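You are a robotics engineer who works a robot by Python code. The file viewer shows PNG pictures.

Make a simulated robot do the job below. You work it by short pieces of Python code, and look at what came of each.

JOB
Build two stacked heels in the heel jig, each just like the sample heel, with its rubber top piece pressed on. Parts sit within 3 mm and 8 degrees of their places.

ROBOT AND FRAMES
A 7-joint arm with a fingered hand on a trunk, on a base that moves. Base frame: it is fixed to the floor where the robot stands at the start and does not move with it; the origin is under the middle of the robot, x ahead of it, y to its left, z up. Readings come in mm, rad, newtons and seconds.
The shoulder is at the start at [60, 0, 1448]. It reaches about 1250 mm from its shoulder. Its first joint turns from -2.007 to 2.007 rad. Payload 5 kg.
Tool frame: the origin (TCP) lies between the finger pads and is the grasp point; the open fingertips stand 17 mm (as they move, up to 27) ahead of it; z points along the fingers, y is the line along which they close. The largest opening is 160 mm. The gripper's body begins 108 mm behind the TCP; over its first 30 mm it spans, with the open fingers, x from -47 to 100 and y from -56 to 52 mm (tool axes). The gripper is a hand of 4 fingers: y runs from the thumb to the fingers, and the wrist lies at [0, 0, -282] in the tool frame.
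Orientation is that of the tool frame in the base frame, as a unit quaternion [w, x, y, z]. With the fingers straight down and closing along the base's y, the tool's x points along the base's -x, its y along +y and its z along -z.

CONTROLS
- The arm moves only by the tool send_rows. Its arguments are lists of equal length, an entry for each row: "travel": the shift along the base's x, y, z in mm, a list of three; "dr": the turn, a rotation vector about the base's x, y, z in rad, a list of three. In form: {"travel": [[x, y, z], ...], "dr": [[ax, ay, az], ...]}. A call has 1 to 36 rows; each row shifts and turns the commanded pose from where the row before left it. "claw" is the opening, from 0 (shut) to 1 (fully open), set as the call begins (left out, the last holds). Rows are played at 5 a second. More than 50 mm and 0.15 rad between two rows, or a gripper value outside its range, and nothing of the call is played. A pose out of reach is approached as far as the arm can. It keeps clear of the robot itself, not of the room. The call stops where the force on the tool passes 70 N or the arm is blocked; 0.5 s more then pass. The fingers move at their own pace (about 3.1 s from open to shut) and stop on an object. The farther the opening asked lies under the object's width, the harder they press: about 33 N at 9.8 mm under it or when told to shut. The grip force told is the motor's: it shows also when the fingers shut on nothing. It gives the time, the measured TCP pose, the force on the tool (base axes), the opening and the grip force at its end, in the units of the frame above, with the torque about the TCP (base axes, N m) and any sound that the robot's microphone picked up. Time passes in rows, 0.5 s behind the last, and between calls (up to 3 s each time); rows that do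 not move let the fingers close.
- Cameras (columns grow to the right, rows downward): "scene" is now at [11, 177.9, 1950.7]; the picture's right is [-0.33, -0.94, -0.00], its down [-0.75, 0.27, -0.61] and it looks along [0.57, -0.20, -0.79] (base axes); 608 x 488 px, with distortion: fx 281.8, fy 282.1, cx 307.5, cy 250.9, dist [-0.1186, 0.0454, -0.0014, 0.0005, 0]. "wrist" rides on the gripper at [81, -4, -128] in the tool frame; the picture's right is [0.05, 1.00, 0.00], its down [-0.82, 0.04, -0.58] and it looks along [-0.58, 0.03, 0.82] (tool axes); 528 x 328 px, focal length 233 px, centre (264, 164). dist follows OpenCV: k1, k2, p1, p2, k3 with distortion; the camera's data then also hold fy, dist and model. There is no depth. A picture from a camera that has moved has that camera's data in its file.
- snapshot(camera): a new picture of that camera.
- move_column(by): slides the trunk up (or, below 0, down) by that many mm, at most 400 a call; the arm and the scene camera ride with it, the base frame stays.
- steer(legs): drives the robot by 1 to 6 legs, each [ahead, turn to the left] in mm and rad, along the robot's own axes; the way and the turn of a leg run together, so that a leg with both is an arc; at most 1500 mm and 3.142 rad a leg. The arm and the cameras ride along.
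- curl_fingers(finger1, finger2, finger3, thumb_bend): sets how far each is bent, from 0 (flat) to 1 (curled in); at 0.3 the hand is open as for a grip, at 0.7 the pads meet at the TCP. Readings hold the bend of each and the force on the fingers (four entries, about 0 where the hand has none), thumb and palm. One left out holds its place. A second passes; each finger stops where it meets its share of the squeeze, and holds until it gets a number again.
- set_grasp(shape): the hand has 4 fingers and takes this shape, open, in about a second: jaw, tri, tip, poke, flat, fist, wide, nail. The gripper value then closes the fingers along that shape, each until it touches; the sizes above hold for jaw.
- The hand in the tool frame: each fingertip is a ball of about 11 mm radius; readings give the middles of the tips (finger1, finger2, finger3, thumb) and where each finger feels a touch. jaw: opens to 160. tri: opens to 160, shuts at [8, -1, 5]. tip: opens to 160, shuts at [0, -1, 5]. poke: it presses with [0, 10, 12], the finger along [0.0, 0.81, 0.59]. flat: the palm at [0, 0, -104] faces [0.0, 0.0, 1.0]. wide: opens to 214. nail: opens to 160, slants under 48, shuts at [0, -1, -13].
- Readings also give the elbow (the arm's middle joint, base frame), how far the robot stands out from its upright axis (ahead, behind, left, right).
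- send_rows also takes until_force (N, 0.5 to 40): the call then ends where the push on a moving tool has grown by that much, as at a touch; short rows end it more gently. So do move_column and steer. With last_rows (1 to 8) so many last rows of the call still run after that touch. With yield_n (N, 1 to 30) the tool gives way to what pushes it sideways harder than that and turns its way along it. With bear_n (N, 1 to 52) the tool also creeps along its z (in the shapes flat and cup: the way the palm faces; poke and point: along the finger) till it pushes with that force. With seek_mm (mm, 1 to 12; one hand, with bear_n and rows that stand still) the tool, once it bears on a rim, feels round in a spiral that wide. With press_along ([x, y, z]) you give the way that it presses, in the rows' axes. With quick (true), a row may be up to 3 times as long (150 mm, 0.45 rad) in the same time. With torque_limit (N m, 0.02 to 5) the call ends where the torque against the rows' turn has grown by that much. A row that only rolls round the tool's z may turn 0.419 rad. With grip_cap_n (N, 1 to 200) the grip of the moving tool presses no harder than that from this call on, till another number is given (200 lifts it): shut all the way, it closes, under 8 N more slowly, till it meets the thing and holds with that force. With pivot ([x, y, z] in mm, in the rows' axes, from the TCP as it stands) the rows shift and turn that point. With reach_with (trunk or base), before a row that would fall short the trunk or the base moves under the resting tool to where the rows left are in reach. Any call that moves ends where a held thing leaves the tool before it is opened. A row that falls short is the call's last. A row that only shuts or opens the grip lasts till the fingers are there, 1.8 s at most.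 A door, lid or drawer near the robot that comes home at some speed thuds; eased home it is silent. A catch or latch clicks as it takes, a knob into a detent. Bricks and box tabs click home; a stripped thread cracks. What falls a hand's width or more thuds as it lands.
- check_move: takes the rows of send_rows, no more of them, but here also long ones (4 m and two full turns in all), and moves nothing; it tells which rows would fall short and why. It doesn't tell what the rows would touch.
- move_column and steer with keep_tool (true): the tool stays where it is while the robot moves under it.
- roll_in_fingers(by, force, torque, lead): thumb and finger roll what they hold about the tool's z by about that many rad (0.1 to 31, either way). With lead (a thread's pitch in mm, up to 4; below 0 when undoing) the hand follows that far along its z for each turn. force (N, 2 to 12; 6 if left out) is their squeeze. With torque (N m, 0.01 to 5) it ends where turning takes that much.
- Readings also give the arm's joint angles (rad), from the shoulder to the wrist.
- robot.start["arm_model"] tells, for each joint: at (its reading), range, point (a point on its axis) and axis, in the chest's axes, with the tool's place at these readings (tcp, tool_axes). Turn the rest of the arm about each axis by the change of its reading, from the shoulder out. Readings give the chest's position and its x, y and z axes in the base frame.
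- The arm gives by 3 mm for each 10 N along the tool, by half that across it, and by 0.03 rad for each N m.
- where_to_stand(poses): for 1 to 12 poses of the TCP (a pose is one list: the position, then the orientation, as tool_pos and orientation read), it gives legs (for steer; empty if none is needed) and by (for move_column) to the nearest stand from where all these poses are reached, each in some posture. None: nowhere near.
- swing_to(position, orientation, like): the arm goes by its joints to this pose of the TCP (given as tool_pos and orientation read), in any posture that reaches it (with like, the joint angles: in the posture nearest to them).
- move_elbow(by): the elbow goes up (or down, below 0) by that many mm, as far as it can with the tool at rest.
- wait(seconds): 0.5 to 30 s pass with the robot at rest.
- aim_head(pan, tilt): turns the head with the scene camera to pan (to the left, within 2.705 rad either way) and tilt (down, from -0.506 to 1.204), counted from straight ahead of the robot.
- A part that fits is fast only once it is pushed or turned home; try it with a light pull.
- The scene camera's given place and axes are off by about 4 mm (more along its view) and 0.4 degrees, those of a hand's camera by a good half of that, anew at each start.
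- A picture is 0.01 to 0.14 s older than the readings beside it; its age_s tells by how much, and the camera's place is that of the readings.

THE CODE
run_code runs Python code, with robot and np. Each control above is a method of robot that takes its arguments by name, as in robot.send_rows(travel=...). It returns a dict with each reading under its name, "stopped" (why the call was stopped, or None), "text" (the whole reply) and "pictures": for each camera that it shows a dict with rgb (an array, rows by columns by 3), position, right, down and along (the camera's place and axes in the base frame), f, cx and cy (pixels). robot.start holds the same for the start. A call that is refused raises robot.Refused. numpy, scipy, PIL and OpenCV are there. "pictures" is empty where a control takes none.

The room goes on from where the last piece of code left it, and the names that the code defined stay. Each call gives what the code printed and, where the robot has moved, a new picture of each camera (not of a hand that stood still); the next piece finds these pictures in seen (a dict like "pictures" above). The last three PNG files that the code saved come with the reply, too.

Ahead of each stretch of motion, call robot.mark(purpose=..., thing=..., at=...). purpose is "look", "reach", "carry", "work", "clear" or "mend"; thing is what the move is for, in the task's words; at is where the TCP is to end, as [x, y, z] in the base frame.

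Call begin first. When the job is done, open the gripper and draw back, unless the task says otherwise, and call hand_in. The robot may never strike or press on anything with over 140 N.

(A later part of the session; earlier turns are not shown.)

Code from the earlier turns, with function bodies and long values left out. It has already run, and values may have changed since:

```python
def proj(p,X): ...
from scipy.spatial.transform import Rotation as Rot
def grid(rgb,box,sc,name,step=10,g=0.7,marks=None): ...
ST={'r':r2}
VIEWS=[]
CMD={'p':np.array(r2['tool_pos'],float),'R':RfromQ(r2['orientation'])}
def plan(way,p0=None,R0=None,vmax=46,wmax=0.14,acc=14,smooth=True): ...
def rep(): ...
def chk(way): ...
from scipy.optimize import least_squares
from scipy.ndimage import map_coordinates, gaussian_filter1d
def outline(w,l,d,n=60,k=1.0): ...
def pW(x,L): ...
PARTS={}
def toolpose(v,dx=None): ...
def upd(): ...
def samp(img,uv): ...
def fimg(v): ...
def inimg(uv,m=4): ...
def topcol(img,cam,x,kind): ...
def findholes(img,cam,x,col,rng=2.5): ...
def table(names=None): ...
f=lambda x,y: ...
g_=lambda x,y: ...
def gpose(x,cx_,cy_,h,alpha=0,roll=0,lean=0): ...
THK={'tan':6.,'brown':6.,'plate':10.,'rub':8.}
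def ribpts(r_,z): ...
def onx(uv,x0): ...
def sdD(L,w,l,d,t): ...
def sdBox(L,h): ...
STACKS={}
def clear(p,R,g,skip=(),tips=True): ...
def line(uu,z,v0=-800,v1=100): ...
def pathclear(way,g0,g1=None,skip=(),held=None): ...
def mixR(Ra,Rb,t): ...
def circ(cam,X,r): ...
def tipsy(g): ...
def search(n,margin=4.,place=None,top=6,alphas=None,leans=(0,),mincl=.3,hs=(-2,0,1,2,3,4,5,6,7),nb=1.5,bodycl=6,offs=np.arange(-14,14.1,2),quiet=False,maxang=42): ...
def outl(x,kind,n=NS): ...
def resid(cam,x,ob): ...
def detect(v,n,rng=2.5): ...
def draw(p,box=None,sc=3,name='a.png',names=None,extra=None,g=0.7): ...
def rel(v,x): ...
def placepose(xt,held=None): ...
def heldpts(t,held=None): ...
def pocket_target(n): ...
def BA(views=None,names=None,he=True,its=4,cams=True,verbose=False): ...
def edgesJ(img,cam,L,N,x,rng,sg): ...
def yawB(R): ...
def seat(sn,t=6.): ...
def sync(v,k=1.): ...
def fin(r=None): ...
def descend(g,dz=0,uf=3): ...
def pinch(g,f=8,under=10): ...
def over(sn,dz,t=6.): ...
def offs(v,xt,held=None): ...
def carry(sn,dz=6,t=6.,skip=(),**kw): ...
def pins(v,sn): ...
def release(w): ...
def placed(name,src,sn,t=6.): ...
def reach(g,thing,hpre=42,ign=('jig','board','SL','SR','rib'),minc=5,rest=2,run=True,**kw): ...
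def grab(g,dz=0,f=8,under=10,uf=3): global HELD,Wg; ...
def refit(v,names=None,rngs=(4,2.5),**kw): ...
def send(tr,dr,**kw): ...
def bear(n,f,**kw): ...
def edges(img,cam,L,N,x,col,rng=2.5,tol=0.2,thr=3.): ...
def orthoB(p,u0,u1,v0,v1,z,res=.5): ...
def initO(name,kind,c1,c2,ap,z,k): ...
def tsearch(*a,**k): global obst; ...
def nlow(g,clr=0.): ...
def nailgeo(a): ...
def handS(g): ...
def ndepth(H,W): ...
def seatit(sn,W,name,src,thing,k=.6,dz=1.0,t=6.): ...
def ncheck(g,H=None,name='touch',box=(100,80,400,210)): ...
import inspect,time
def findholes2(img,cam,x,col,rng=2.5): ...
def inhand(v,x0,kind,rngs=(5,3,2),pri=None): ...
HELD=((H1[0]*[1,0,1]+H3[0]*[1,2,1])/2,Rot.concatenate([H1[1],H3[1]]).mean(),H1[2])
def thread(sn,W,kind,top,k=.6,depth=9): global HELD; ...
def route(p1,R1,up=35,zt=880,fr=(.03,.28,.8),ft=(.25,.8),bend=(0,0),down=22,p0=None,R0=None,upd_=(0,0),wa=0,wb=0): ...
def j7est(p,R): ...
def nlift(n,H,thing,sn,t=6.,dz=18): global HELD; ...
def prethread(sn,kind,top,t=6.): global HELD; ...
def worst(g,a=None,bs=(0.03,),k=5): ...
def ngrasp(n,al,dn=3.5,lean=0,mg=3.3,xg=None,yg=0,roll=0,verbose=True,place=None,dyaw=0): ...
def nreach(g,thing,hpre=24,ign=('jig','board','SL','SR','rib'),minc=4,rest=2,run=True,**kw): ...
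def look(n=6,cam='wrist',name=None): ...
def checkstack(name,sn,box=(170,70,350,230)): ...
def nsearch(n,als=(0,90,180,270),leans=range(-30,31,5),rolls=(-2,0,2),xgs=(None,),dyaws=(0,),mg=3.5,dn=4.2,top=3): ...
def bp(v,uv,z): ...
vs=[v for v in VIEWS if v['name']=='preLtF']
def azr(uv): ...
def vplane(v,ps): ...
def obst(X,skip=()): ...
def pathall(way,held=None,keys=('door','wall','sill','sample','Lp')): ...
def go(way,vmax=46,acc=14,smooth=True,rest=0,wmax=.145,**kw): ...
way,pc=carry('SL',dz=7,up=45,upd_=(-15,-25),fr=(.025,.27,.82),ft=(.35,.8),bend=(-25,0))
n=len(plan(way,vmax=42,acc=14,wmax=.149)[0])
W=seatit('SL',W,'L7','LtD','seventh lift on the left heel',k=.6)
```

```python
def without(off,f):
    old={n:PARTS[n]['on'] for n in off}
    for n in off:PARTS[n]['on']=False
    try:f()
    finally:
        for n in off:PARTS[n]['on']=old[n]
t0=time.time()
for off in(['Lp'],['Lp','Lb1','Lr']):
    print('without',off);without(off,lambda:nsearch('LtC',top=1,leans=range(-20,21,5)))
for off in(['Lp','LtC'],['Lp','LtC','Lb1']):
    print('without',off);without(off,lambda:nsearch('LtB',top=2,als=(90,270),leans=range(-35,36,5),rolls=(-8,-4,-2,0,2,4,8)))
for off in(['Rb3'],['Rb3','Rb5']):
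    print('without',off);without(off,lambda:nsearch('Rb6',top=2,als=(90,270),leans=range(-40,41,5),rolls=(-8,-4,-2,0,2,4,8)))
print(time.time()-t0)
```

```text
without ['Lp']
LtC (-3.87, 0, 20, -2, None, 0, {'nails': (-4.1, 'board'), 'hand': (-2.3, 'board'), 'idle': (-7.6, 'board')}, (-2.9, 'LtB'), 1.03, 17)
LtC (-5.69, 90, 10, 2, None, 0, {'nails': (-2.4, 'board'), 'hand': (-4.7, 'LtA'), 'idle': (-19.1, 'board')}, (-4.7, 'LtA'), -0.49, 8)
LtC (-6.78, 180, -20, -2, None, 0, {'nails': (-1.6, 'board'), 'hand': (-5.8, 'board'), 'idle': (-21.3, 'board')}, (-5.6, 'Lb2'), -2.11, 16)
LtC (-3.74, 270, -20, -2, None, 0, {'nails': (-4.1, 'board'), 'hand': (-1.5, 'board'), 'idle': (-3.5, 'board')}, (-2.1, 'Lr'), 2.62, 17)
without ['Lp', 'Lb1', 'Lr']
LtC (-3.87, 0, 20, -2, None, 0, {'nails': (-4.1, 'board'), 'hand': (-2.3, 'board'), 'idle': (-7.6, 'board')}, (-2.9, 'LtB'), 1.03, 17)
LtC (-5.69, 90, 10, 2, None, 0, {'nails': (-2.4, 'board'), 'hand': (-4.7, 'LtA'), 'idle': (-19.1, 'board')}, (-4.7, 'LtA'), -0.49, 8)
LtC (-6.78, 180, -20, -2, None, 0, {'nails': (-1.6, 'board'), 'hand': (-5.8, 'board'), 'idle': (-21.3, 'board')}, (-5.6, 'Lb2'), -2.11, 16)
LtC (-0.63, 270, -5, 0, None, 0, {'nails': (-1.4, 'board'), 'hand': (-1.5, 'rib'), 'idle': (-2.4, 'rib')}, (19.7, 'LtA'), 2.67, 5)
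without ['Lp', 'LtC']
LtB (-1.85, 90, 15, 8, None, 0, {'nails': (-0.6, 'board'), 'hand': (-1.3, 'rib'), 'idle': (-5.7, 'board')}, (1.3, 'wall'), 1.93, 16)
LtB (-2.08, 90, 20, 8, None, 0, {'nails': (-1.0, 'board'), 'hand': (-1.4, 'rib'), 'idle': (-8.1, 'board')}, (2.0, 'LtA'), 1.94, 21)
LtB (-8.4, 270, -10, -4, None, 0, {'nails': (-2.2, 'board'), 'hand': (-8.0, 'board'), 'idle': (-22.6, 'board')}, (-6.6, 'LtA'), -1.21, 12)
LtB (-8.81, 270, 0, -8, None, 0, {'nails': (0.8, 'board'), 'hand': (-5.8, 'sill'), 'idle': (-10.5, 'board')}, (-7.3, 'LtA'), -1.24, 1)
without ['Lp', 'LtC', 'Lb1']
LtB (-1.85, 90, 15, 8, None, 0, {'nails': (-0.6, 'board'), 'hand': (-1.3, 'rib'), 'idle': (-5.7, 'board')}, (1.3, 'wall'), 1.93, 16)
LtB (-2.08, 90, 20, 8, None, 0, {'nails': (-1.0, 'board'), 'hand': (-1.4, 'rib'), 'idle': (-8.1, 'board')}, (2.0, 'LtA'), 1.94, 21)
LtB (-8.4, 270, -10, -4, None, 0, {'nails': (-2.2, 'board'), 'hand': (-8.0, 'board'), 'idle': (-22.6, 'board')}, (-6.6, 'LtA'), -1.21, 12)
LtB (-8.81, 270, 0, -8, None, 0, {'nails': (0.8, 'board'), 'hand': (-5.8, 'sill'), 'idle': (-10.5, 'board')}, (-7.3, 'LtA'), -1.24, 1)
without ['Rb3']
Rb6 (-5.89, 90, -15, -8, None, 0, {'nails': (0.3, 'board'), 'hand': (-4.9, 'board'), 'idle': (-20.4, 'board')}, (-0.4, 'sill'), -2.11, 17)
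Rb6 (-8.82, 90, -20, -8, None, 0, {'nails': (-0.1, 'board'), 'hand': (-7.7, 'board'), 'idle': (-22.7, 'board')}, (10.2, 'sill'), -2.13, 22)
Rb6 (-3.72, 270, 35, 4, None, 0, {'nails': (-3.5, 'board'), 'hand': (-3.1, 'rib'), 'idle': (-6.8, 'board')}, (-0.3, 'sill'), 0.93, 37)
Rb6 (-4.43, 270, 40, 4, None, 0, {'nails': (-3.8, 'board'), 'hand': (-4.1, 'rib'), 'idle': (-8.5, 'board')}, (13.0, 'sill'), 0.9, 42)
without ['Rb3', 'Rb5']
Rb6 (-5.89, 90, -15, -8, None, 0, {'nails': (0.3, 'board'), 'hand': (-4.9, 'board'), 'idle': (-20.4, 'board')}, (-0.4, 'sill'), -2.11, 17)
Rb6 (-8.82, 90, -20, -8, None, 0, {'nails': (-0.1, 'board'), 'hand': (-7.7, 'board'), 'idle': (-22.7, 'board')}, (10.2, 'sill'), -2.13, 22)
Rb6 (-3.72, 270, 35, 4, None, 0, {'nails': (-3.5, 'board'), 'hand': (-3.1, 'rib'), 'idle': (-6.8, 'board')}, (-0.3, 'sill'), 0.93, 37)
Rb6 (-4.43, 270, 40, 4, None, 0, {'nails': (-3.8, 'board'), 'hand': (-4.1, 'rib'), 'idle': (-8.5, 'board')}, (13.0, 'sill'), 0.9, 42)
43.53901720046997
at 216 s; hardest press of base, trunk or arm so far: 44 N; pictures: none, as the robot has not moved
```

```python
g=ngrasp('Lb1',90,dn=4.2,mg=4,lean=0,roll=0,place=seat('SL'));worst(g,k=4)
W=nreach(g,'eighth lift (brown) on the left tray',up=36,hpre=26,fr=(.04,.3,.85),bend=(-20,0),minc=10)
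```

```text
Lb1 al 90 lean 0 open 45.7 shut 38.2 B [876.9  90.9 773.6] j7 -1.44 {'nails': (0.7, 'board'), 'hand': (1.7, 'board'), 'idle': (1.7, 'board'), 'place': (1.5, 'SL'), 'j7place': -0.17}
    (1.6, 'board', 1, [0.0, -27.0, -2.0, 1.0], [876.0, 64.0, 771.0])
    (2.5, 'board', 4, [6.0, -28.0, -3.0, 1.0], [869.0, 63.0, 771.0])
    (2.8, 'board', 5, [-6.0, -28.0, -3.0, 1.0], [882.0, 63.0, 771.0])
    (7.9, 'LtC', 7, [0.0, 45.0, -18.0, 12.0], [879.0, 131.0, 800.0])
roll 2.96 (j5+j7 now 3.40) -> -1.44 turn 270 res [-4. 10.  0.]
[('SL', (-1.8, 0.0)), ('Lb1', (20.2, 1.0)), ('board', (25.9, 1.0)), ('LtC', (28.8, 1.0))] 37
every row is in reach
B [876.1  90.6 799.1] err [-0.8 -0.4 -0.5] [ 0.    -0.001 -0.003] F [0.0, 0.0, -0.6] gap 46.8 grip 0.0 j [-0.904, 1.538, -1.395, 1.745, 1.71, 1.536, -2.382] 
 tips [[30.2, 125.0, -15.6], [-0.5, 33.4, -11.0], [-30.0, 121.1, -11.0], [-0.5, -35.9, -13.9]] ff [0.0, 0.1, 0.0, 0.0, 0.2, 0.0] bend [0.01, 0.63, 0.04, 0.47] touch None t 223.9
{'LtA': (32, 0, 0.24), 'LtB': (53, 2, 0.48), 'LtC': (84, 2, 0.39), 'Lb1': (75, 2, 0.62)} HE [ 1.4454 -1.4859 -1.6485  0.0004  0.0023  0.0011 -0.1542]
Lb1  [877.3  96.5 781.5] yaw 86.5 tilt rx,ry [  0.2 -11.3] wld [43.  46.2 16. ] sd [0.39 0.13] [0.2 0.3]
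moved [ 0.2 -0.  -0.1]
true-cmd [-0.16 -0.13 -1.18] [ 0.0019 -0.0006 -0.0006]
at 224 s; hardest press of base, trunk or arm so far: 44 N; pictures: scene, wrist, a.png
```

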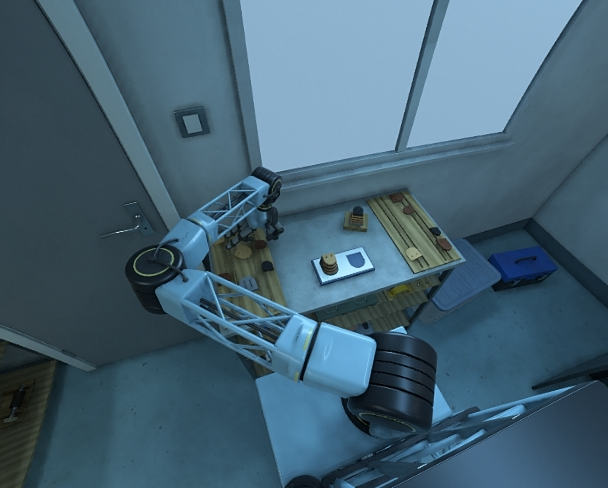

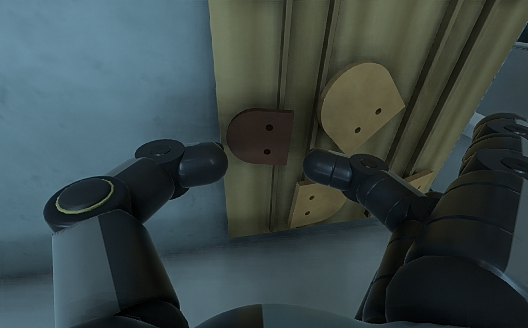

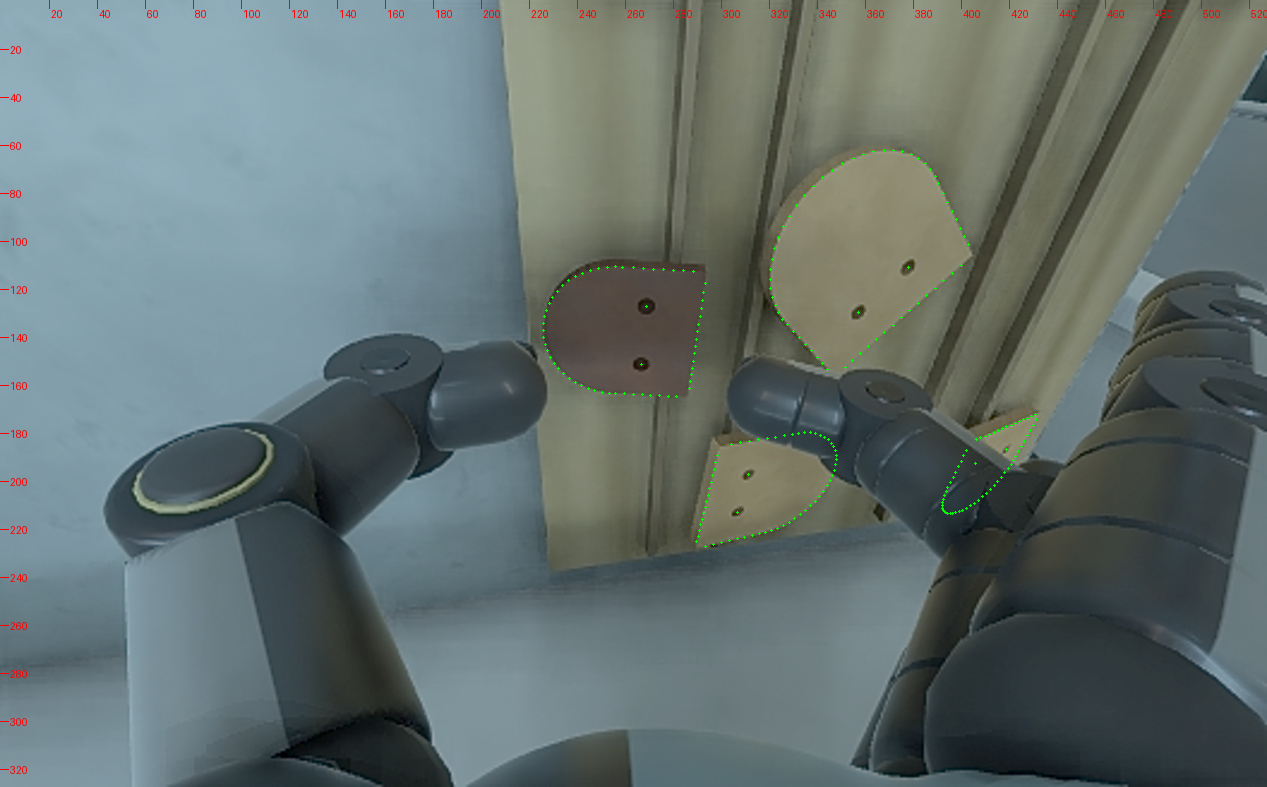

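```python
def ndepth(H,W):
    fc,tc,fn,tn=nailgeo(W['gap']+ (1 if W['gap']>52 else 0));p,R,wld=H;out=[]
    for lab,n_,c_,t_ in(('finger',fn,fc,W['tips'][1]),('thumb',tn,tc,W['tips'][3])):
        X=np.array([0,n_[0]-c_[0]+t_[1],n_[1]-c_[1]+t_[2]]);L=R.inv().apply(X-p);Lc=R.inv().apply(t_-p);gp=float(sdD(np.r_[L[:2],-3],*wld,6))
        print(lab,'nail depth %.1f'%-L[2],'edge gap %.1f'%gp,'at',L[:2].round(1),'pad centre h %.1f'%Lc[2]);out.append((-L[2],gp))
    W['nd']=np.array(out);return W['nd']
def ngrab(g,W,k=.7,f=3,over_=0,cap=7,mind=3.0):
    sync(W,k);r=go([(g['p']-[0,0,over_],g['R'])],vmax=5,acc=3,until_force=2.5);fin()
    W,H=ncheck(g)
    if W['nd'][:,0].min()<mind or W['nd'][:,1].min()<.8:print('NOT CLOSED');return W,H
    r=bear(5,f,claw=g['ask']/160,grip_cap_n=cap)
    return ncheck(g,H,name='grip')
g=ngrasp('Lb1',90,dn=4.4,mg=4,lean=0,roll=0,place=seat('SL'))
W,H=ngrab(g,W)
```

```text
Lb1 al 90 lean 0 open 45.7 shut 38.1 B [876.9  90.9 773.4] j7 -1.43 {'nails': (0.5, 'board'), 'hand': (1.6, 'board'), 'idle': (1.5, 'LtC'), 'place': (1.3, 'SL'), 'j7place': -0.17}
true-cmd [-0.16 -0.13 -1.18] [ 0.0019 -0.0006 -0.0006]
B [878.2  91.9 774.2] err [1.2 1.  0.8] [ 0.003 -0.003 -0.001] F [0.4, 0.1, 0.8] gap 46.8 grip 0.0 j [-0.901, 1.566, -1.368, 1.735, 1.738, 1.511, -2.368] 
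 tips [[30.2, 125.0, -15.6], [-0.5, 33.4, -11.0], [-30.0, 121.1, -11.0], [-0.5, -35.9, -13.9]] ff [0.1, 0.0, 0.0, 0.0, 0.0, 0.0] bend [0.01, 0.63, 0.04, 0.47] touch None t 225.6
inhand p [ 0.29  6.7  -6.17] yaw,rx,ry [-90.4  -0.    0.1] chg [-0.2  0.4 -0.1] [-0.2  0.1 -0.4] n 57 2 rms 0.61 sd [0.42 0.09 0.67] [0.4 0.6 0.5] holes [[276.89, 144.16, 2.55], [274.17, 170.12, 2.44]]
finger nail depth 4.6 edge gap 4.5 at [20.5 -0.1] pad centre h 4.9
thumb nail depth 3.5 edge gap 4.1 at [-34.3  -0.5] pad centre h 7.6
B [878.1  92.2 774.3] err [1.1 1.4 0. ] [ 0.003 -0.003 -0.001] F [0.2, 0.7, 3.0] gap 37.6 grip 6.6 j [-0.901, 1.566, -1.368, 1.735, 1.738, 1.511, -2.368] 
 tips [[30.4, 99.6, 2.7], [0.3, 29.8, -12.1], [-29.0, 98.7, 2.2], [-0.2, -32.0, -14.4]] ff [0.0, 7.2, 0.1, 0.1, 6.3, 0.0] bend [0.23, 0.66, 0.23, 0.5] touch [None, [3.7, 22.1, -3.9], None, [1.4, -23.5, -3.5]] t 227.5
 stopped None
Traceback (most recent call last):
  File "code136", line 12, in ngrab
    return ncheck(g,H,name='grip')
  File "code83", line 5, in ncheck
    W=look(6,name=name);upd();H=inhand(W,H or rel(W,PARTS[g['n']]['x']),PARTS[g['n']]['kind']);ndepth(H,W)
                                ~~~~~~^^^^^^^^^^^^^^^^^^^^^^^^^^^^^^^^^^^^^^^^^^^^^^^^^^^^^^^^
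  File "code92", line 32, in inhand
    E=edges(img,cam,L,N,x,col,rng,tol=.3 if kind=='rub' else .25)
  File "code62", line 18, in edges
    if np.linalg.norm(cin-col)>tol*np.linalg.norm(col)+4:continue
                      ~~~^~~~
TypeError: unsupported operand type(s) for -: 'float' and 'NoneType'
at 228 s; hardest press of base, trunk or arm so far: 44 N; pictures: scene, wrist, a.png
```

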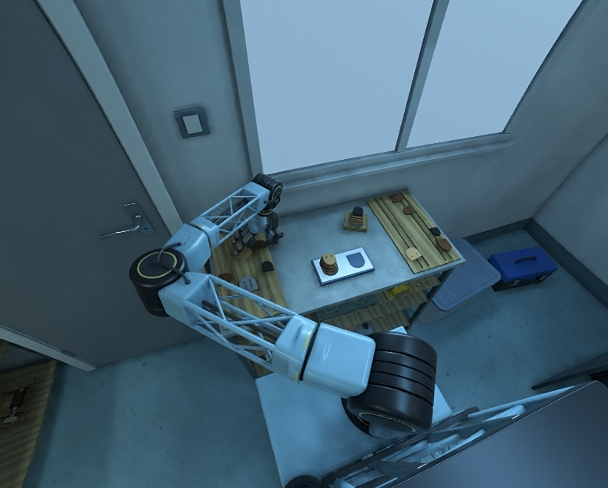

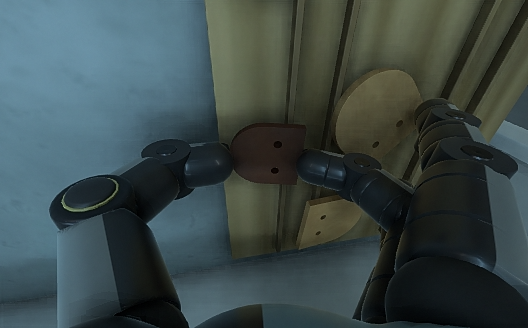

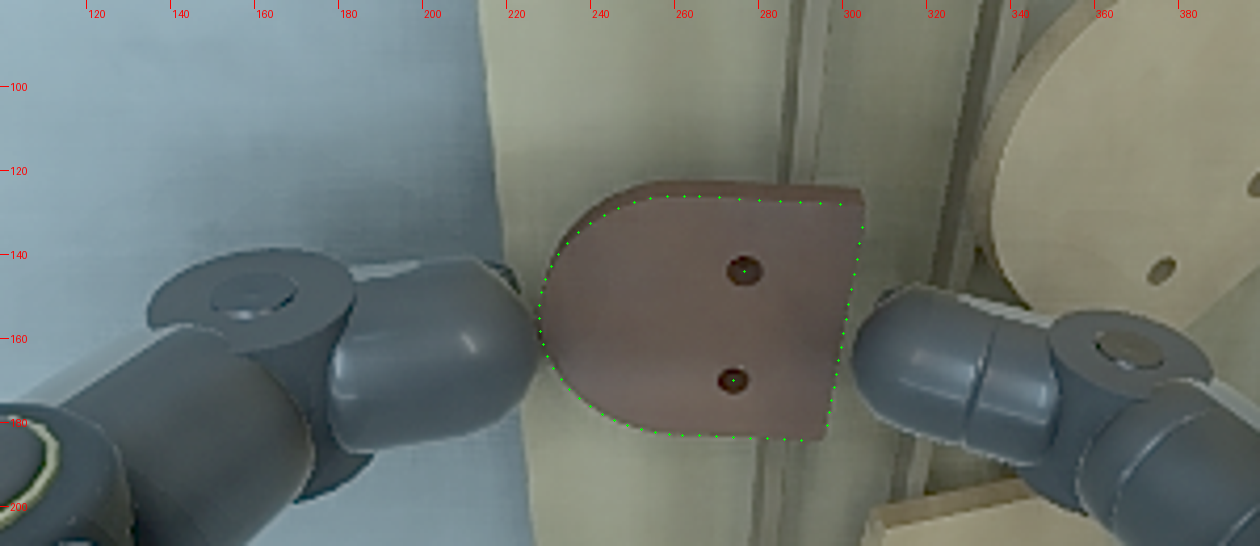

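```python
def topcol(img,cam,x,kind):
    L,_=outline(*x[6:9]);cen=L.mean(0);uv=proj(cam,pW(x,np.vstack([cen+(L-cen)*.8,cen+(L-cen)*.5])));ok=inimg(uv)
    if ok.sum()<15:return None
    C=samp(img,uv[ok])
    if kind=='tan':good=(C[:,0]>C[:,2]*1.08)&(C[:,0]>62)
    elif kind=='brown':good=(C[:,0]>C[:,1]*1.06)&(C[:,0]>24)
    elif kind=='plate':good=(C[:,2]>C[:,0]*1.15)&(C[:,2]>85)
    else: good=(C.sum(1)<200)&(C[:,2]>C[:,0]*1.1)
    if good.sum()<15:return None
    return np.median(C[good],0)
Wt=[v for v in VIEWS if v['name']=='touch'][-1];H=inhand(Wt,rel(Wt,PARTS['Lb1']['x']),'brown')
W=VIEWS[-1];H=inhand(W,H,'brown');nd=ndepth(H,W)
if nd[:,0].min()>2:
    W=nlift('Lb1',H,"eighth lift (brown) to the left heel",'SL')
    way,pc=carry('SL',dz=7,up=45,upd_=(-12,-5));chk(way);pathall(way)
```

```text
inhand p [ 0.23  6.75 -6.07] yaw,rx,ry [-90.6  -0.1   0.1] chg [-0.3  0.5  0. ] [-0.3  0.1 -0.6] n 80 2 rms 0.93 sd [0.24 0.07 0.37] [0.3 0.4 0.5] holes [[276.89, 144.16, 2.56], [274.17, 170.11, 2.44]]
inhand p [ 0.39  6.88 -6.32] yaw,rx,ry [-90.6   0.2  -0. ] chg [ 0.2  0.1 -0.2] [ 0.3 -0.1 -0. ] n 63 2 rms 0.75 sd [0.31 0.08 0.5 ] [0.4 0.5 0.5] holes [[277.36, 144.14, 2.52], [274.34, 170.28, 2.57]]
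finger nail depth 3.6 edge gap 0.5 at [16.6 -0.2] pad centre h 5.8
thumb nail depth 3.0 edge gap 0.3 at [-30.5  -0.7] pad centre h 8.1
B [876.2  90.8 791.2] err [-0.7 -0.  -1.1] [ 0.003 -0.003 -0.001] F [0.1, -0.2, -0.1] gap 37.2 grip 6.9 j [-0.902, 1.541, -1.381, 1.744, 1.712, 1.518, -2.368] 
 tips [[30.0, 97.1, 4.6], [0.3, 29.8, -12.1], [-30.7, 95.0, 5.1], [-0.2, -32.0, -14.4]] ff [0.0, 5.5, 0.0, 0.1, 5.5, 0.0] bend [0.25, 0.66, 0.27, 0.5] touch [None, [2.0, 23.6, -2.0], None, [1.6, -23.9, -3.8]] t 228.7
inhand p [ 0.27  6.87 -5.89] yaw,rx,ry [-90.3   1.5  -0.3] chg [-0.1 -0.   0.4] [ 1.3 -0.3  0.3] n 58 2 rms 1.45 sd [0.35 0.12 0.55] [0.4 0.5 0.6] holes [[277.45, 144.07, 2.54], [274.57, 169.65, 2.49]]
finger nail depth 3.3 edge gap 0.5 at [16.6 -0.3] pad centre h 6.1
thumb nail depth 2.4 edge gap 0.3 at [-30.5  -0.5] pad centre h 8.7
roll -1.43 (j5+j7 now -0.66) -> -0.16 turn -89 res [-11.  -4.  -0.]
[('SL', (10.8, 1.0)), ('rib', (17.5, 0.0)), ('board', (17.8, 0.0)), ('LtC', (20.3, 0.0))] 15
every row is in reach
fingertips at the last pose, as now bent (base frame): [[784.0, 106.0, 839.0], [725.0, 63.0, 856.0], [796.0, 47.0, 839.0], [665.0, 49.0, 858.0]]
{'door': (123.0, 0.0), 'wall': (93.7, 0.0), 'sill': (44.4, 0.0), 'sample': (116.6, 0.98), 'Lp': (101.3, 0.0)}
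at 229 s; hardest press of base, trunk or arm so far: 44 N; pictures: scene, wrist, a.png
```

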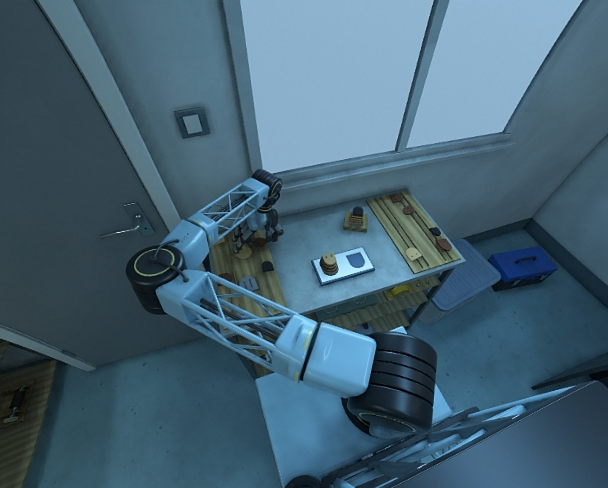

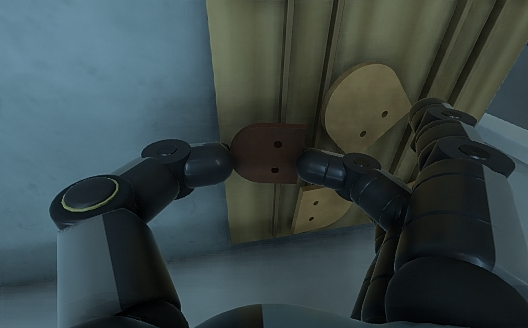

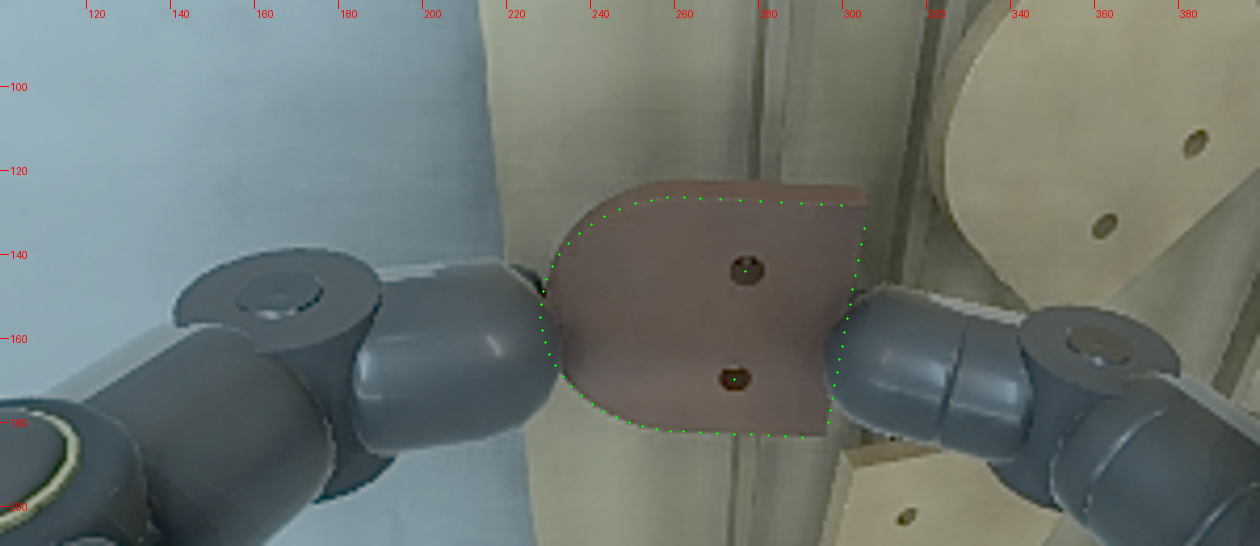

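```python
r=go(way,vmax=36,acc=10,rest=2);fin()
W=prethread('SL','brown',['L7'])
```

```text
B [ 685.7 -126.8  844.3] err [-1.5  0.1 -0.6] [-0.003  0.002  0.006] F [-0.1, 0.9, -0.4] gap 37.2 grip 7.3 j [-0.846, 1.56, -1.496, 2.227, 1.595, 1.478, -1.349] 
 tips [[30.0, 97.1, 4.6], [0.3, 29.8, -12.1], [-30.7, 95.0, 5.1], [-0.2, -32.0, -14.4]] ff [0.0, 5.5, 0.0, 0.1, 5.4, 0.0] bend [0.25, 0.66, 0.27, 0.5] touch [None, [4.1, 22.8, -2.4], None, [0.5, -23.6, -2.7]] t 232.6
inhand p [-0.06  7.16 -5.27] yaw,rx,ry [-90.6   1.8   1.2] chg [-0.3  0.3  0.6] [ 0.3  1.4 -0.3] n 47 2 rms 0.63 sd [0.37 0.08 0.57] [0.4 0.6 0.5] holes [[277.52, 144.13, 2.51], [274.65, 169.5, 2.54]]
{'J': (57, 0, 0.33), 'JR': (69, 0, 0.33)} HE [ 1.4605 -1.4835 -1.6485  0.0004  0.0023  0.0012 -0.1385]
part vs target [-1.11 -0.13  5.45] rot(part axes) [ 0.13  1.6  -0.13]
true-cmd [-1.4   0.19 -0.92] [-0.0031  0.0022  0.003 ]
at 233 s; hardest press of base, trunk or arm so far: 44 N; pictures: scene, wrist, a.png
```

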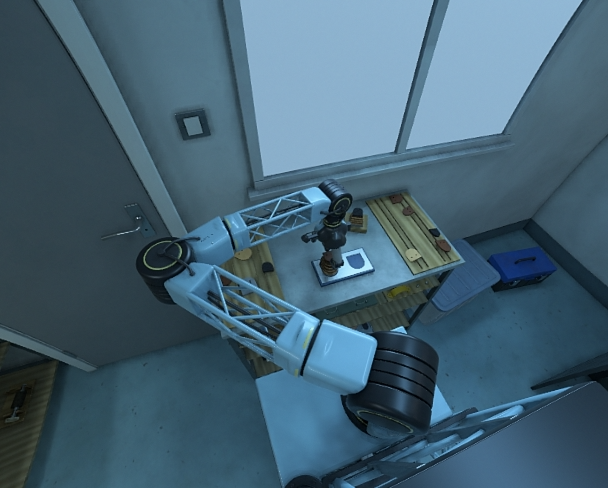

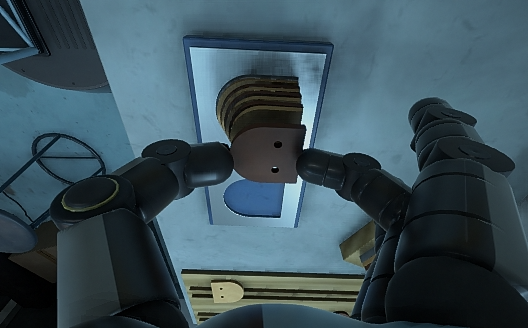

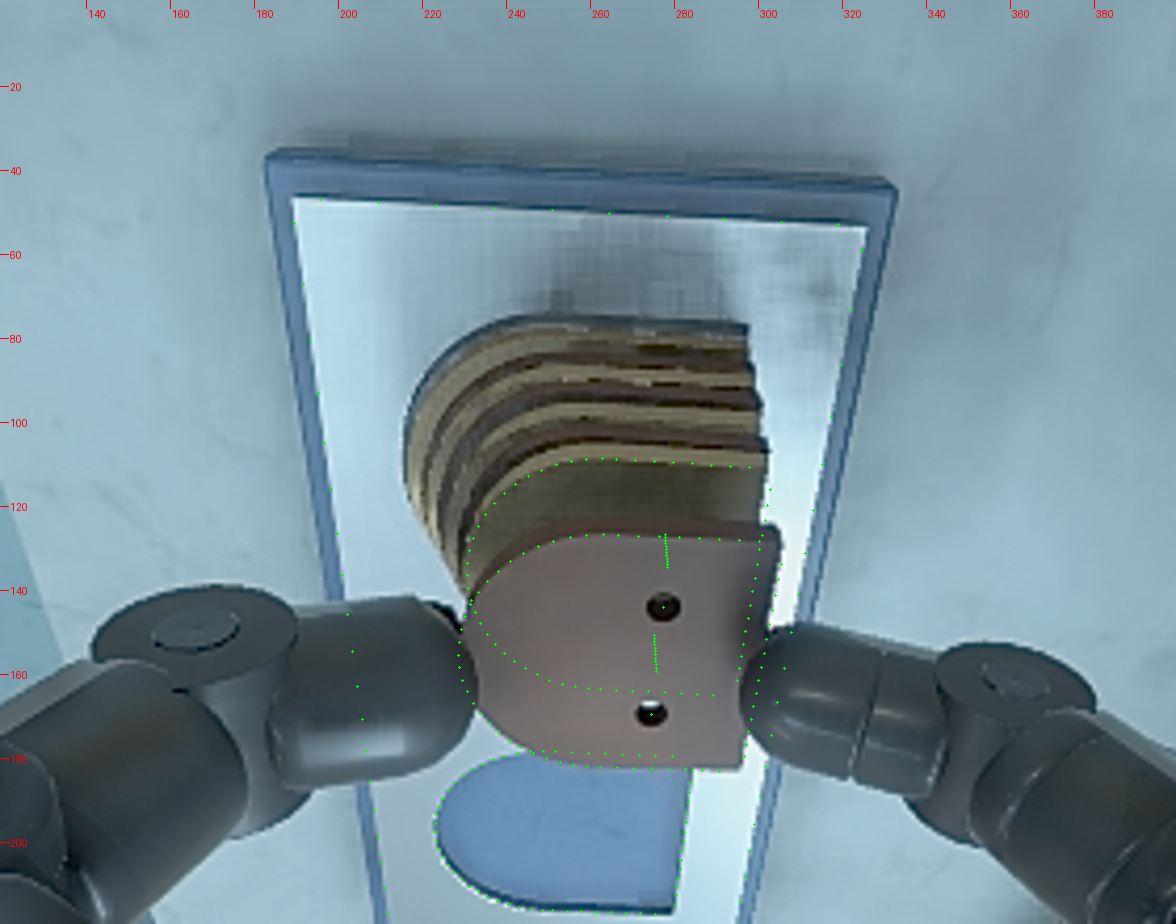

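```python
HELD=((HELD[0]*2+[.27,6.9,-5.9])/3,HELD[1]*Rot.from_euler('y',-.6,degrees=True),HELD[2])
robot.mark(purpose="carry",thing="eighth lift (brown) onto the pins of the left heel",at=placepose(seat('SL'))[0].tolist())
W=thread('SL',W,'brown',['L7'],k=.6,depth=10.2)
```

```text
true-cmd [-1.4   0.19 -0.92] [-0.0031  0.0022  0.003 ]
B [ 685.5 -125.6  829.7] err [-1.6  1.1  1.7] [-0.001  0.005 -0.004] F [-0.6, 0.4, -0.4] gap 37.2 grip 6.9 j [-0.852, 1.571, -1.466, 2.231, 1.634, 1.454, -1.346] 
 tips [[30.0, 97.1, 4.6], [0.3, 29.8, -12.1], [-30.7, 95.0, 5.1], [-0.2, -32.0, -14.4]] ff [0.0, 5.6, 0.1, 0.0, 5.5, 0.1] bend [0.25, 0.65, 0.27, 0.5] touch [None, [3.2, 23.3, -1.9], None, [-0.3, -22.4, -3.0]] t 234.3
stopped None
inhand p [-0.27  7.22 -4.99] yaw,rx,ry [-90.4   1.6   1. ] chg [-0.3  0.1  0.5] [-0.3  0.4  0.1] n 44 2 rms 0.29 sd [0.36 0.07 0.56] [0.4 0.5 0.6] holes [[277.53, 144.28, 2.63], [274.73, 169.68, 2.62]]
{'J': (59, 0, 0.5), 'JR': (84, 0, 0.35)} HE [ 1.48   -1.4741 -1.6486  0.0004  0.0023  0.0012 -0.1267]
part vs target [-0.36  1.22 -9.59] rot(part axes) [-0.07  0.3  -0.38]
true-cmd [-0.39  1.26  0.64] [-0.0024  0.0048 -0.0066]
at 234 s; hardest press of base, trunk or arm so far: 44 N; pictures: scene, wrist, a.png
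```

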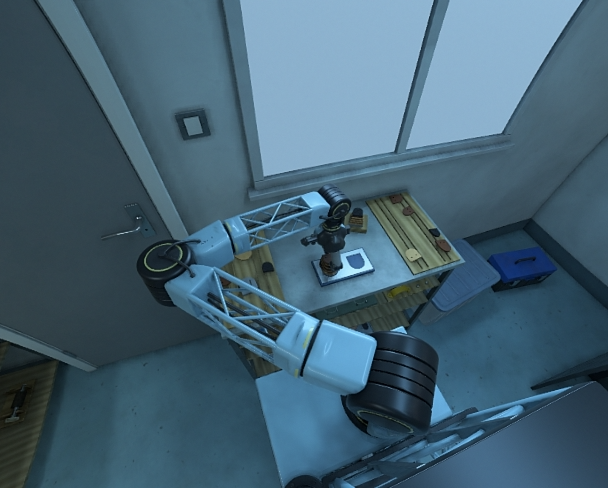

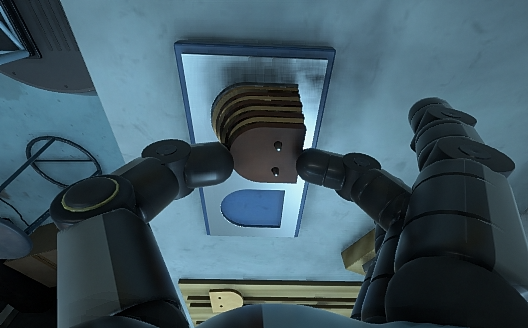

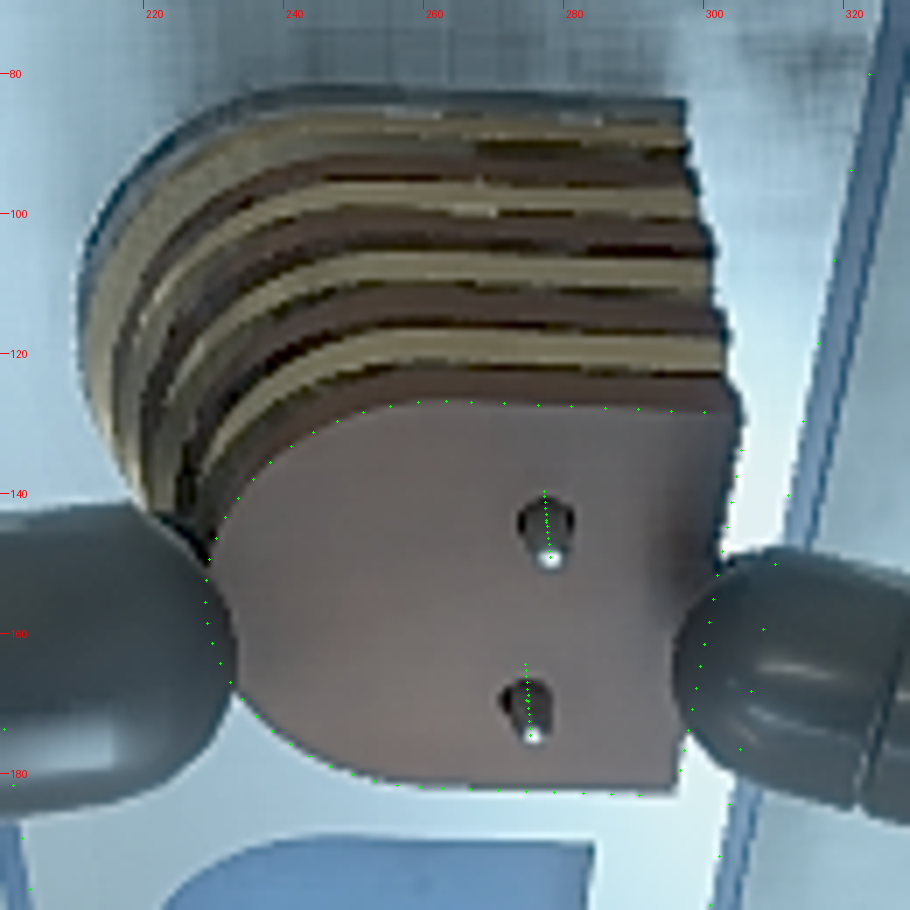

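```python
def letgo(sn,name,src,thing,t=6.,da=8):
    robot.mark(purpose="clear",thing=thing,at=(CMD['p']+[0,0,60]).tolist())
    g0=ST['r']['finger_gap'];a=g0+da;rise=max(0,nailgeo(a)[2][1]-nailgeo(g0)[2][1])*.6
    r=send([[0,0,rise*.4],[0,0,rise*.6]],np.zeros((2,3)),claw=a/160)
    rep();fin();placed(name,src,sn,t);W=checkstack(name,sn);STACKS[sn][1]+=t;return W
W=letgo('SL','L8','Lb1','eighth lift on the left heel')
print(THK,STACKS,PARTS['Lr'],PARTS['Rr'],PARTS['Sr'])
```

```text
B [ 686.2 -125.4  826.5] err [-0.8  1.3 -1.7] [-0.001  0.005 -0.004] F [0.7, 0.2, -1.1] gap 46.6 grip 0.0 j [-0.852, 1.571, -1.463, 2.231, 1.635, 1.452, -1.346] 
 tips [[29.9, 123.6, -14.9], [-0.4, 33.5, -11.1], [-29.5, 124.4, -15.4], [0.4, -34.7, -14.4]] ff [0.1, 0.0, 0.0, 0.1, 0.1, 0.1] bend [0.02, 0.63, 0.02, 0.46] touch None t 236.0
{'J': (60, 0, 0.47), 'JR': (84, 0, 0.35)} HE [ 1.5027 -1.4668 -1.6486  0.0004  0.0022  0.0012 -0.1073]
true-cmd [-0.17  1.4  -0.69] [-0.0033  0.0051 -0.0064]
seat holes at [[277.4, 145.9], [274.7, 171.0]]
{'tan': 6.0, 'brown': 6.0, 'plate': 9.0, 'rub': 8.0, 'pocket': 0, 'rect': 0} {'SL': [array([703.17984955,  57.34616806, 784.73644312,   0.21681189,   0.00054279,   0.00001374,  59.7171014 ,  66.69990063,  15.99999999]), 48.0]} {'kind': 'rub', 'x': array([708.69103606, 285.87694388, 782.        ,  -2.95710694,  -0.2443461 ,   0.        ,  41.1       ,  43.6       ,  16.        ]), 'on': True, 'pri': {8: (16, 0.01), 6: (np.float64(41.1), 0.1), 7: (np.float64(43.6), 0.1)}, 'k': 9, 'nofit': True} {'kind': 'rub', 'x': array([ 838.8175084 , -424.43998698,  781.75179872,    0.22156607,    0.21001126,    0.00432252,   41.13269893,   43.38875277,   16.        ]), 'on': True, 'pri': {8: (16, 0.01)}, 'sd': array([0.2534485 , 0.23428412, 0.27280619, 0.00545878, 0.0034525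 , 0.00308643, 0.1687228 , 0.11773276, 0.01      ]), 'nofit': True} {'kind': 'rub', 'x': array([903.43365636, -86.77032267, 850.7923872 ,   2.88792048,   0.00001903,   0.00005572,  41.2450962 ,  43.65173951,  15.99999998]), 'on': False, 'pri': {8: (16, 0.01), 4: (0, 0.001), 5: (0, 0.001), 6: (41.3, 0.2), 7: (43.6, 0.2)}, 'sd': array([2.03897937, 1.13056878, 2.25431706, 0.01807293, 0.0009982 , 0.00099817, 0.18937081, 0.190494  , 0.01      ])}
at 236 s; hardest press of base, trunk or arm so far: 44 N; pictures: scene, wrist, a.png
```

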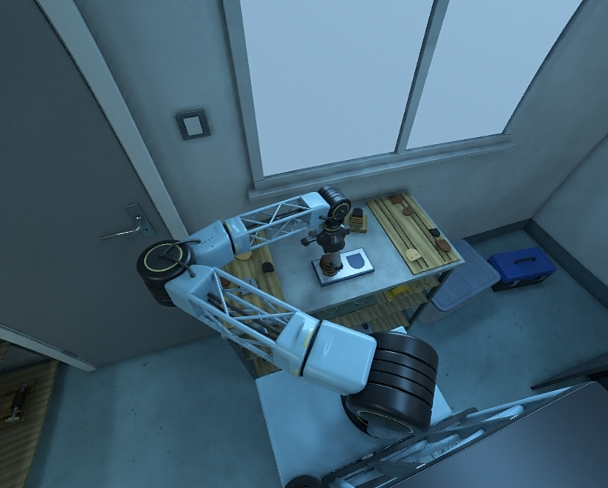

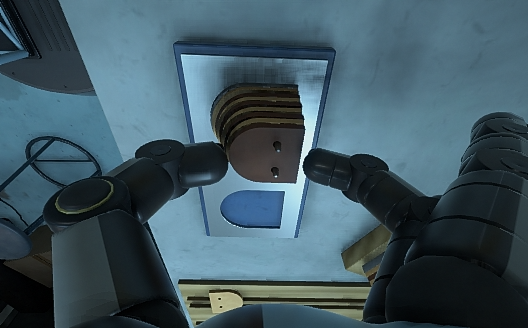

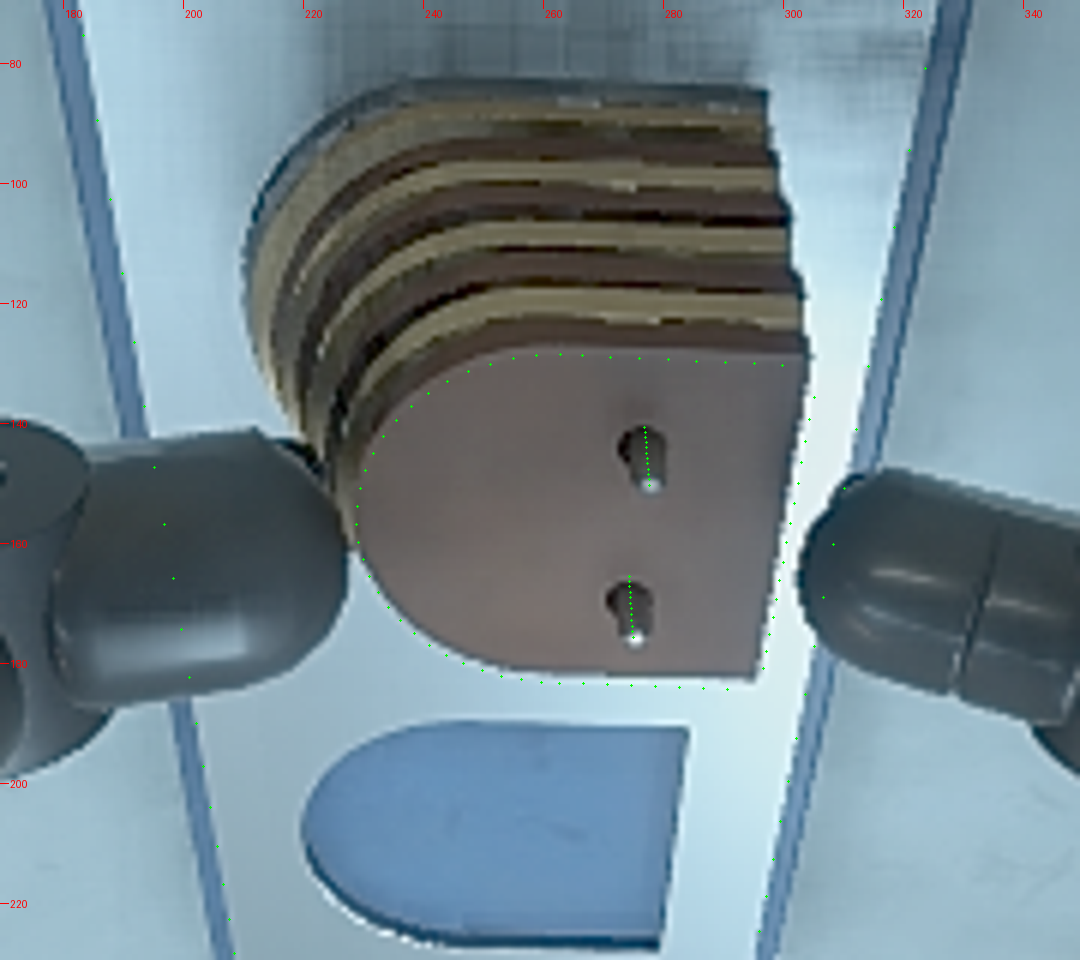

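```python
def rubsil(img,cam,x,t,rng=3,n=84,mask=None):
    """silhouette points of the dark rubber: (index, level 0 top / 1 bottom, u, v, nx, ny)"""
    L,N=outline(*x[6:9],n=n);T=np.cross([0,0,1],N);uvt=proj(cam,pW(x,L));uvb=proj(cam,pW(x,L-[0,0,t]))
    tt=proj(cam,pW(x,L+T*.5))-uvt;tt/=np.linalg.norm(tt,axis=1,keepdims=True);nn=np.c_[tt[:,1],-tt[:,0]];nn*=np.sign(((proj(cam,pW(x,L+N*.5))-uvt)*nn).sum(1))[:,None]
    band=((uvb-uvt)*nn).sum(1);lev=band>0;uv=np.where(lev[:,None],uvb,uvt);ss=np.arange(-rng-2.5,rng+2.51,.25)
    pr=np.mean([samp(img,uv[:,None]+ss[None,:,None]*nn[:,None]+o*tt[:,None]) for o in(-.7,0,.7)],0).sum(-1);g_=gaussian_filter1d(pr,2,axis=1,order=1)*4;out=[]
    for i in np.where(inimg(uv,5))[0]:
        gi=g_[i,10:-10];j=int(gi.argmax())+10
        if j in(10,len(ss)-11):continue
        a,b=pr[i,j-10:j-6].mean(),pr[i,j+6:j+10].mean()
        if b<1.45*a+10 or a>215:continue
        if mask is not None and mask(uv[i]):continue
        o=.5*(g_[i,j-1]-g_[i,j+1])/(g_[i,j-1]-2*g_[i,j]+g_[i,j+1]);out.append((i,lev[i],*(uv[i]+nn[i]*(ss[j]+o*.25)),*nn[i]))
    return np.array(out).reshape(-1,6)
def rubres(cam,x,t,E,n=84):
    L,_=outline(*x[6:9],n=n);X=L[E[:,0].astype(int)]-np.outer(E[:,1],[0,0,t]);return ((proj(cam,pW(x,X))-E[:,2:4])*E[:,4:6]).sum(1)/.4
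def fingermask(v):
    p,R=toolpose(v);S=handS(v['gap']);X=p+R.apply(S[6:,:3]);c=v['cam'];d=(X-c['position'])@c['along'];ok=d>25;uv=proj(c,X[ok]);rr=S[6:,3][ok]*c['f']/d[ok]*1.15+2
    return lambda q:bool((np.linalg.norm(uv-q,axis=1)<rr).any())
def rubfit(n,views,free=True,rngs=(6,4,2.5,2)):
    P=PARTS[n];x=P['x'].copy();t=THK['rub'];x0=x.copy()
    for rng in rngs:
        Es=[rubsil(fimg(v),v['cam'],x,t,rng,mask=fingermask(v)) for v in views]
        f=lambda y:np.concatenate([rubres(v['cam'],np.r_[y[:8],16],y[8],E) for v,E in zip(views,Es) if len(E)>10]+[(y-np.r_[x0[:6],41.1,43.6,THK['rub']])/np.r_[9,9,5,.3,.15,.15,[.5,.5,1.5] if free else [.02,.02,.02]]])
        s=least_squares(f,np.r_[x[:8],t],loss='cauchy',f_scale=1.5,x_scale=[1,1,1,.02,.02,.02,1,1,1]);x=np.r_[s.x[:8],16];t=s.x[8]
    sd=np.sqrt(np.diag(np.linalg.inv(s.jac.T@s.jac)));P['x']=x;table([n]);print(' t',t.round(2),'sd',sd.round(3),[(v['name'],len(E),np.sqrt(np.mean(np.minimum(rubres(v['cam'],x,t,E)**2,9))).round(2)) for v,E in zip(views,Es) if len(E)>10]);return x,t,Es
def seenby(n,maxd=330):
    x=PARTS[n]['x'];out=[]
    for v in VIEWS:
        c=v['cam'];d=(x[:3]-c['position'])@c['along'];uv=proj(c,x[None,:3])
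        if 60<d<maxd and inimg(uv,12)[0] and not fingermask(v)(uv[0]):out.append(v)
    return out
upd()
vl=seenby('Lr');print([v['name'] for v in vl]);xl,tl,El=rubfit('Lr',vl)
vr=seenby('Rr');print([v['name'] for v in vr]);xr,tr_,Er=rubfit('Rr',vr)
def rubdraw(v,n,E=None,name='a.png',t=None,R=45,sc=9):
    x=PARTS[n]['x'];L,_=outline(*x[6:9],n=60);c=proj(v['cam'],pW(x,np.array([[-6.,0,-3]])))[0].astype(int)
    box=(max(c[0]-R,0),max(c[1]-R,0),min(c[0]+R,528),min(c[1]+R,328));return grid(v['rgb'],box,sc,name,step=20,marks=[proj(v['cam'],pW(x,L)),proj(v['cam'],pW(x,L-[0,0,t or THK['rub']]))],g=.45)
rubdraw(vs[0],'Lr',t=tl,name='a.png');rubdraw([v for v in vr if v['name']=='preRb1'][-1] if any(v['name']=='preRb1' for v in vr) else vr[-1],'Rr',t=tr_,name='b.png',R=60,sc=7)
```

```text
['thr1c', 'rel1', 'preDb', 'touchDb', 'gripDb', 'nail55', 'nailtouch', 'nailtouch2', 'upDb', 'thrc', 'relL2', 'leftsurvey', 'preLtE2', 'upLtE', 'relL3', 'preLtF', 'preLtD', 'liftLtD', 'thrc', 'relL7']
Lr   [760.2  92.5 782.6] yaw 178.2 tilt rx,ry [-12.8  -0.6] wld [40.8 43.1 16. ] sd [0. 0.] [0. 0.]
 t 8.57 sd [0.037 0.041 0.068 0.002 0.002 0.003 0.097 0.068 0.098] [('thr1c', 66, np.float64(1.39)), ('rel1', 43, np.float64(1.07)), ('preDb', 56, np.float64(0.61)), ('touchDb', 50, np.float64(1.39)), ('gripDb', 36, np.float64(0.63)), ('nail55', 53, np.float64(1.59)), ('nailtouch', 48, np.float64(0.62)), ('nailtouch2', 41, np.float64(0.63)), ('upDb', 55, np.float64(1.73)), ('thrc', 65, np.float64(1.44)), ('relL2', 65, np.float64(1.03)), ('leftsurvey', 21, np.float64(0.53)), ('preLtE2', 58, np.float64(1.49)), ('upLtE', 53, np.float64(2.32)), ('relL3', 68, np.float64(1.14)), ('preLtF', 66, np.float64(0.57)), ('preLtD', 49, np.float64(0.75)), ('liftLtD', 40, np.float64(0.32)), ('thrc', 68, np.float64(1.02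)), ('relL7', 67, np.float64(0.73))]
['W3', 'W5', 'W6', 'W7', 'W8', 'preRt2', 'gripRt2', 'preRb2', 'touch', 'grip', 'liftRb2']
Rr   [ 700.  -627.1  781.4] yaw -2.1 tilt rx,ry [11.4  0.7] wld [41.1 43.3 16. ] sd [0.27 0.17] [0.2 0.2]
 t 7.49 sd [0.09  0.07  0.105 0.004 0.005 0.003 0.128 0.147 0.177] [('W3', 78, np.float64(1.11)), ('W5', 43, np.float64(0.59)), ('W6', 30, np.float64(1.09)), ('W7', 24, np.float64(1.15)), ('W8', 40, np.float64(0.86)), ('preRt2', 84, np.float64(0.3)), ('gripRt2', 70, np.float64(0.38)), ('preRb2', 61, np.float64(0.5)), ('touch', 48, np.float64(1.75)), ('grip', 48, np.float64(1.49)), ('liftRb2', 65, np.float64(1.35))]
at 236 s; hardest press of base, trunk or arm so far: 44 N; pictures: a.png, b.png
```

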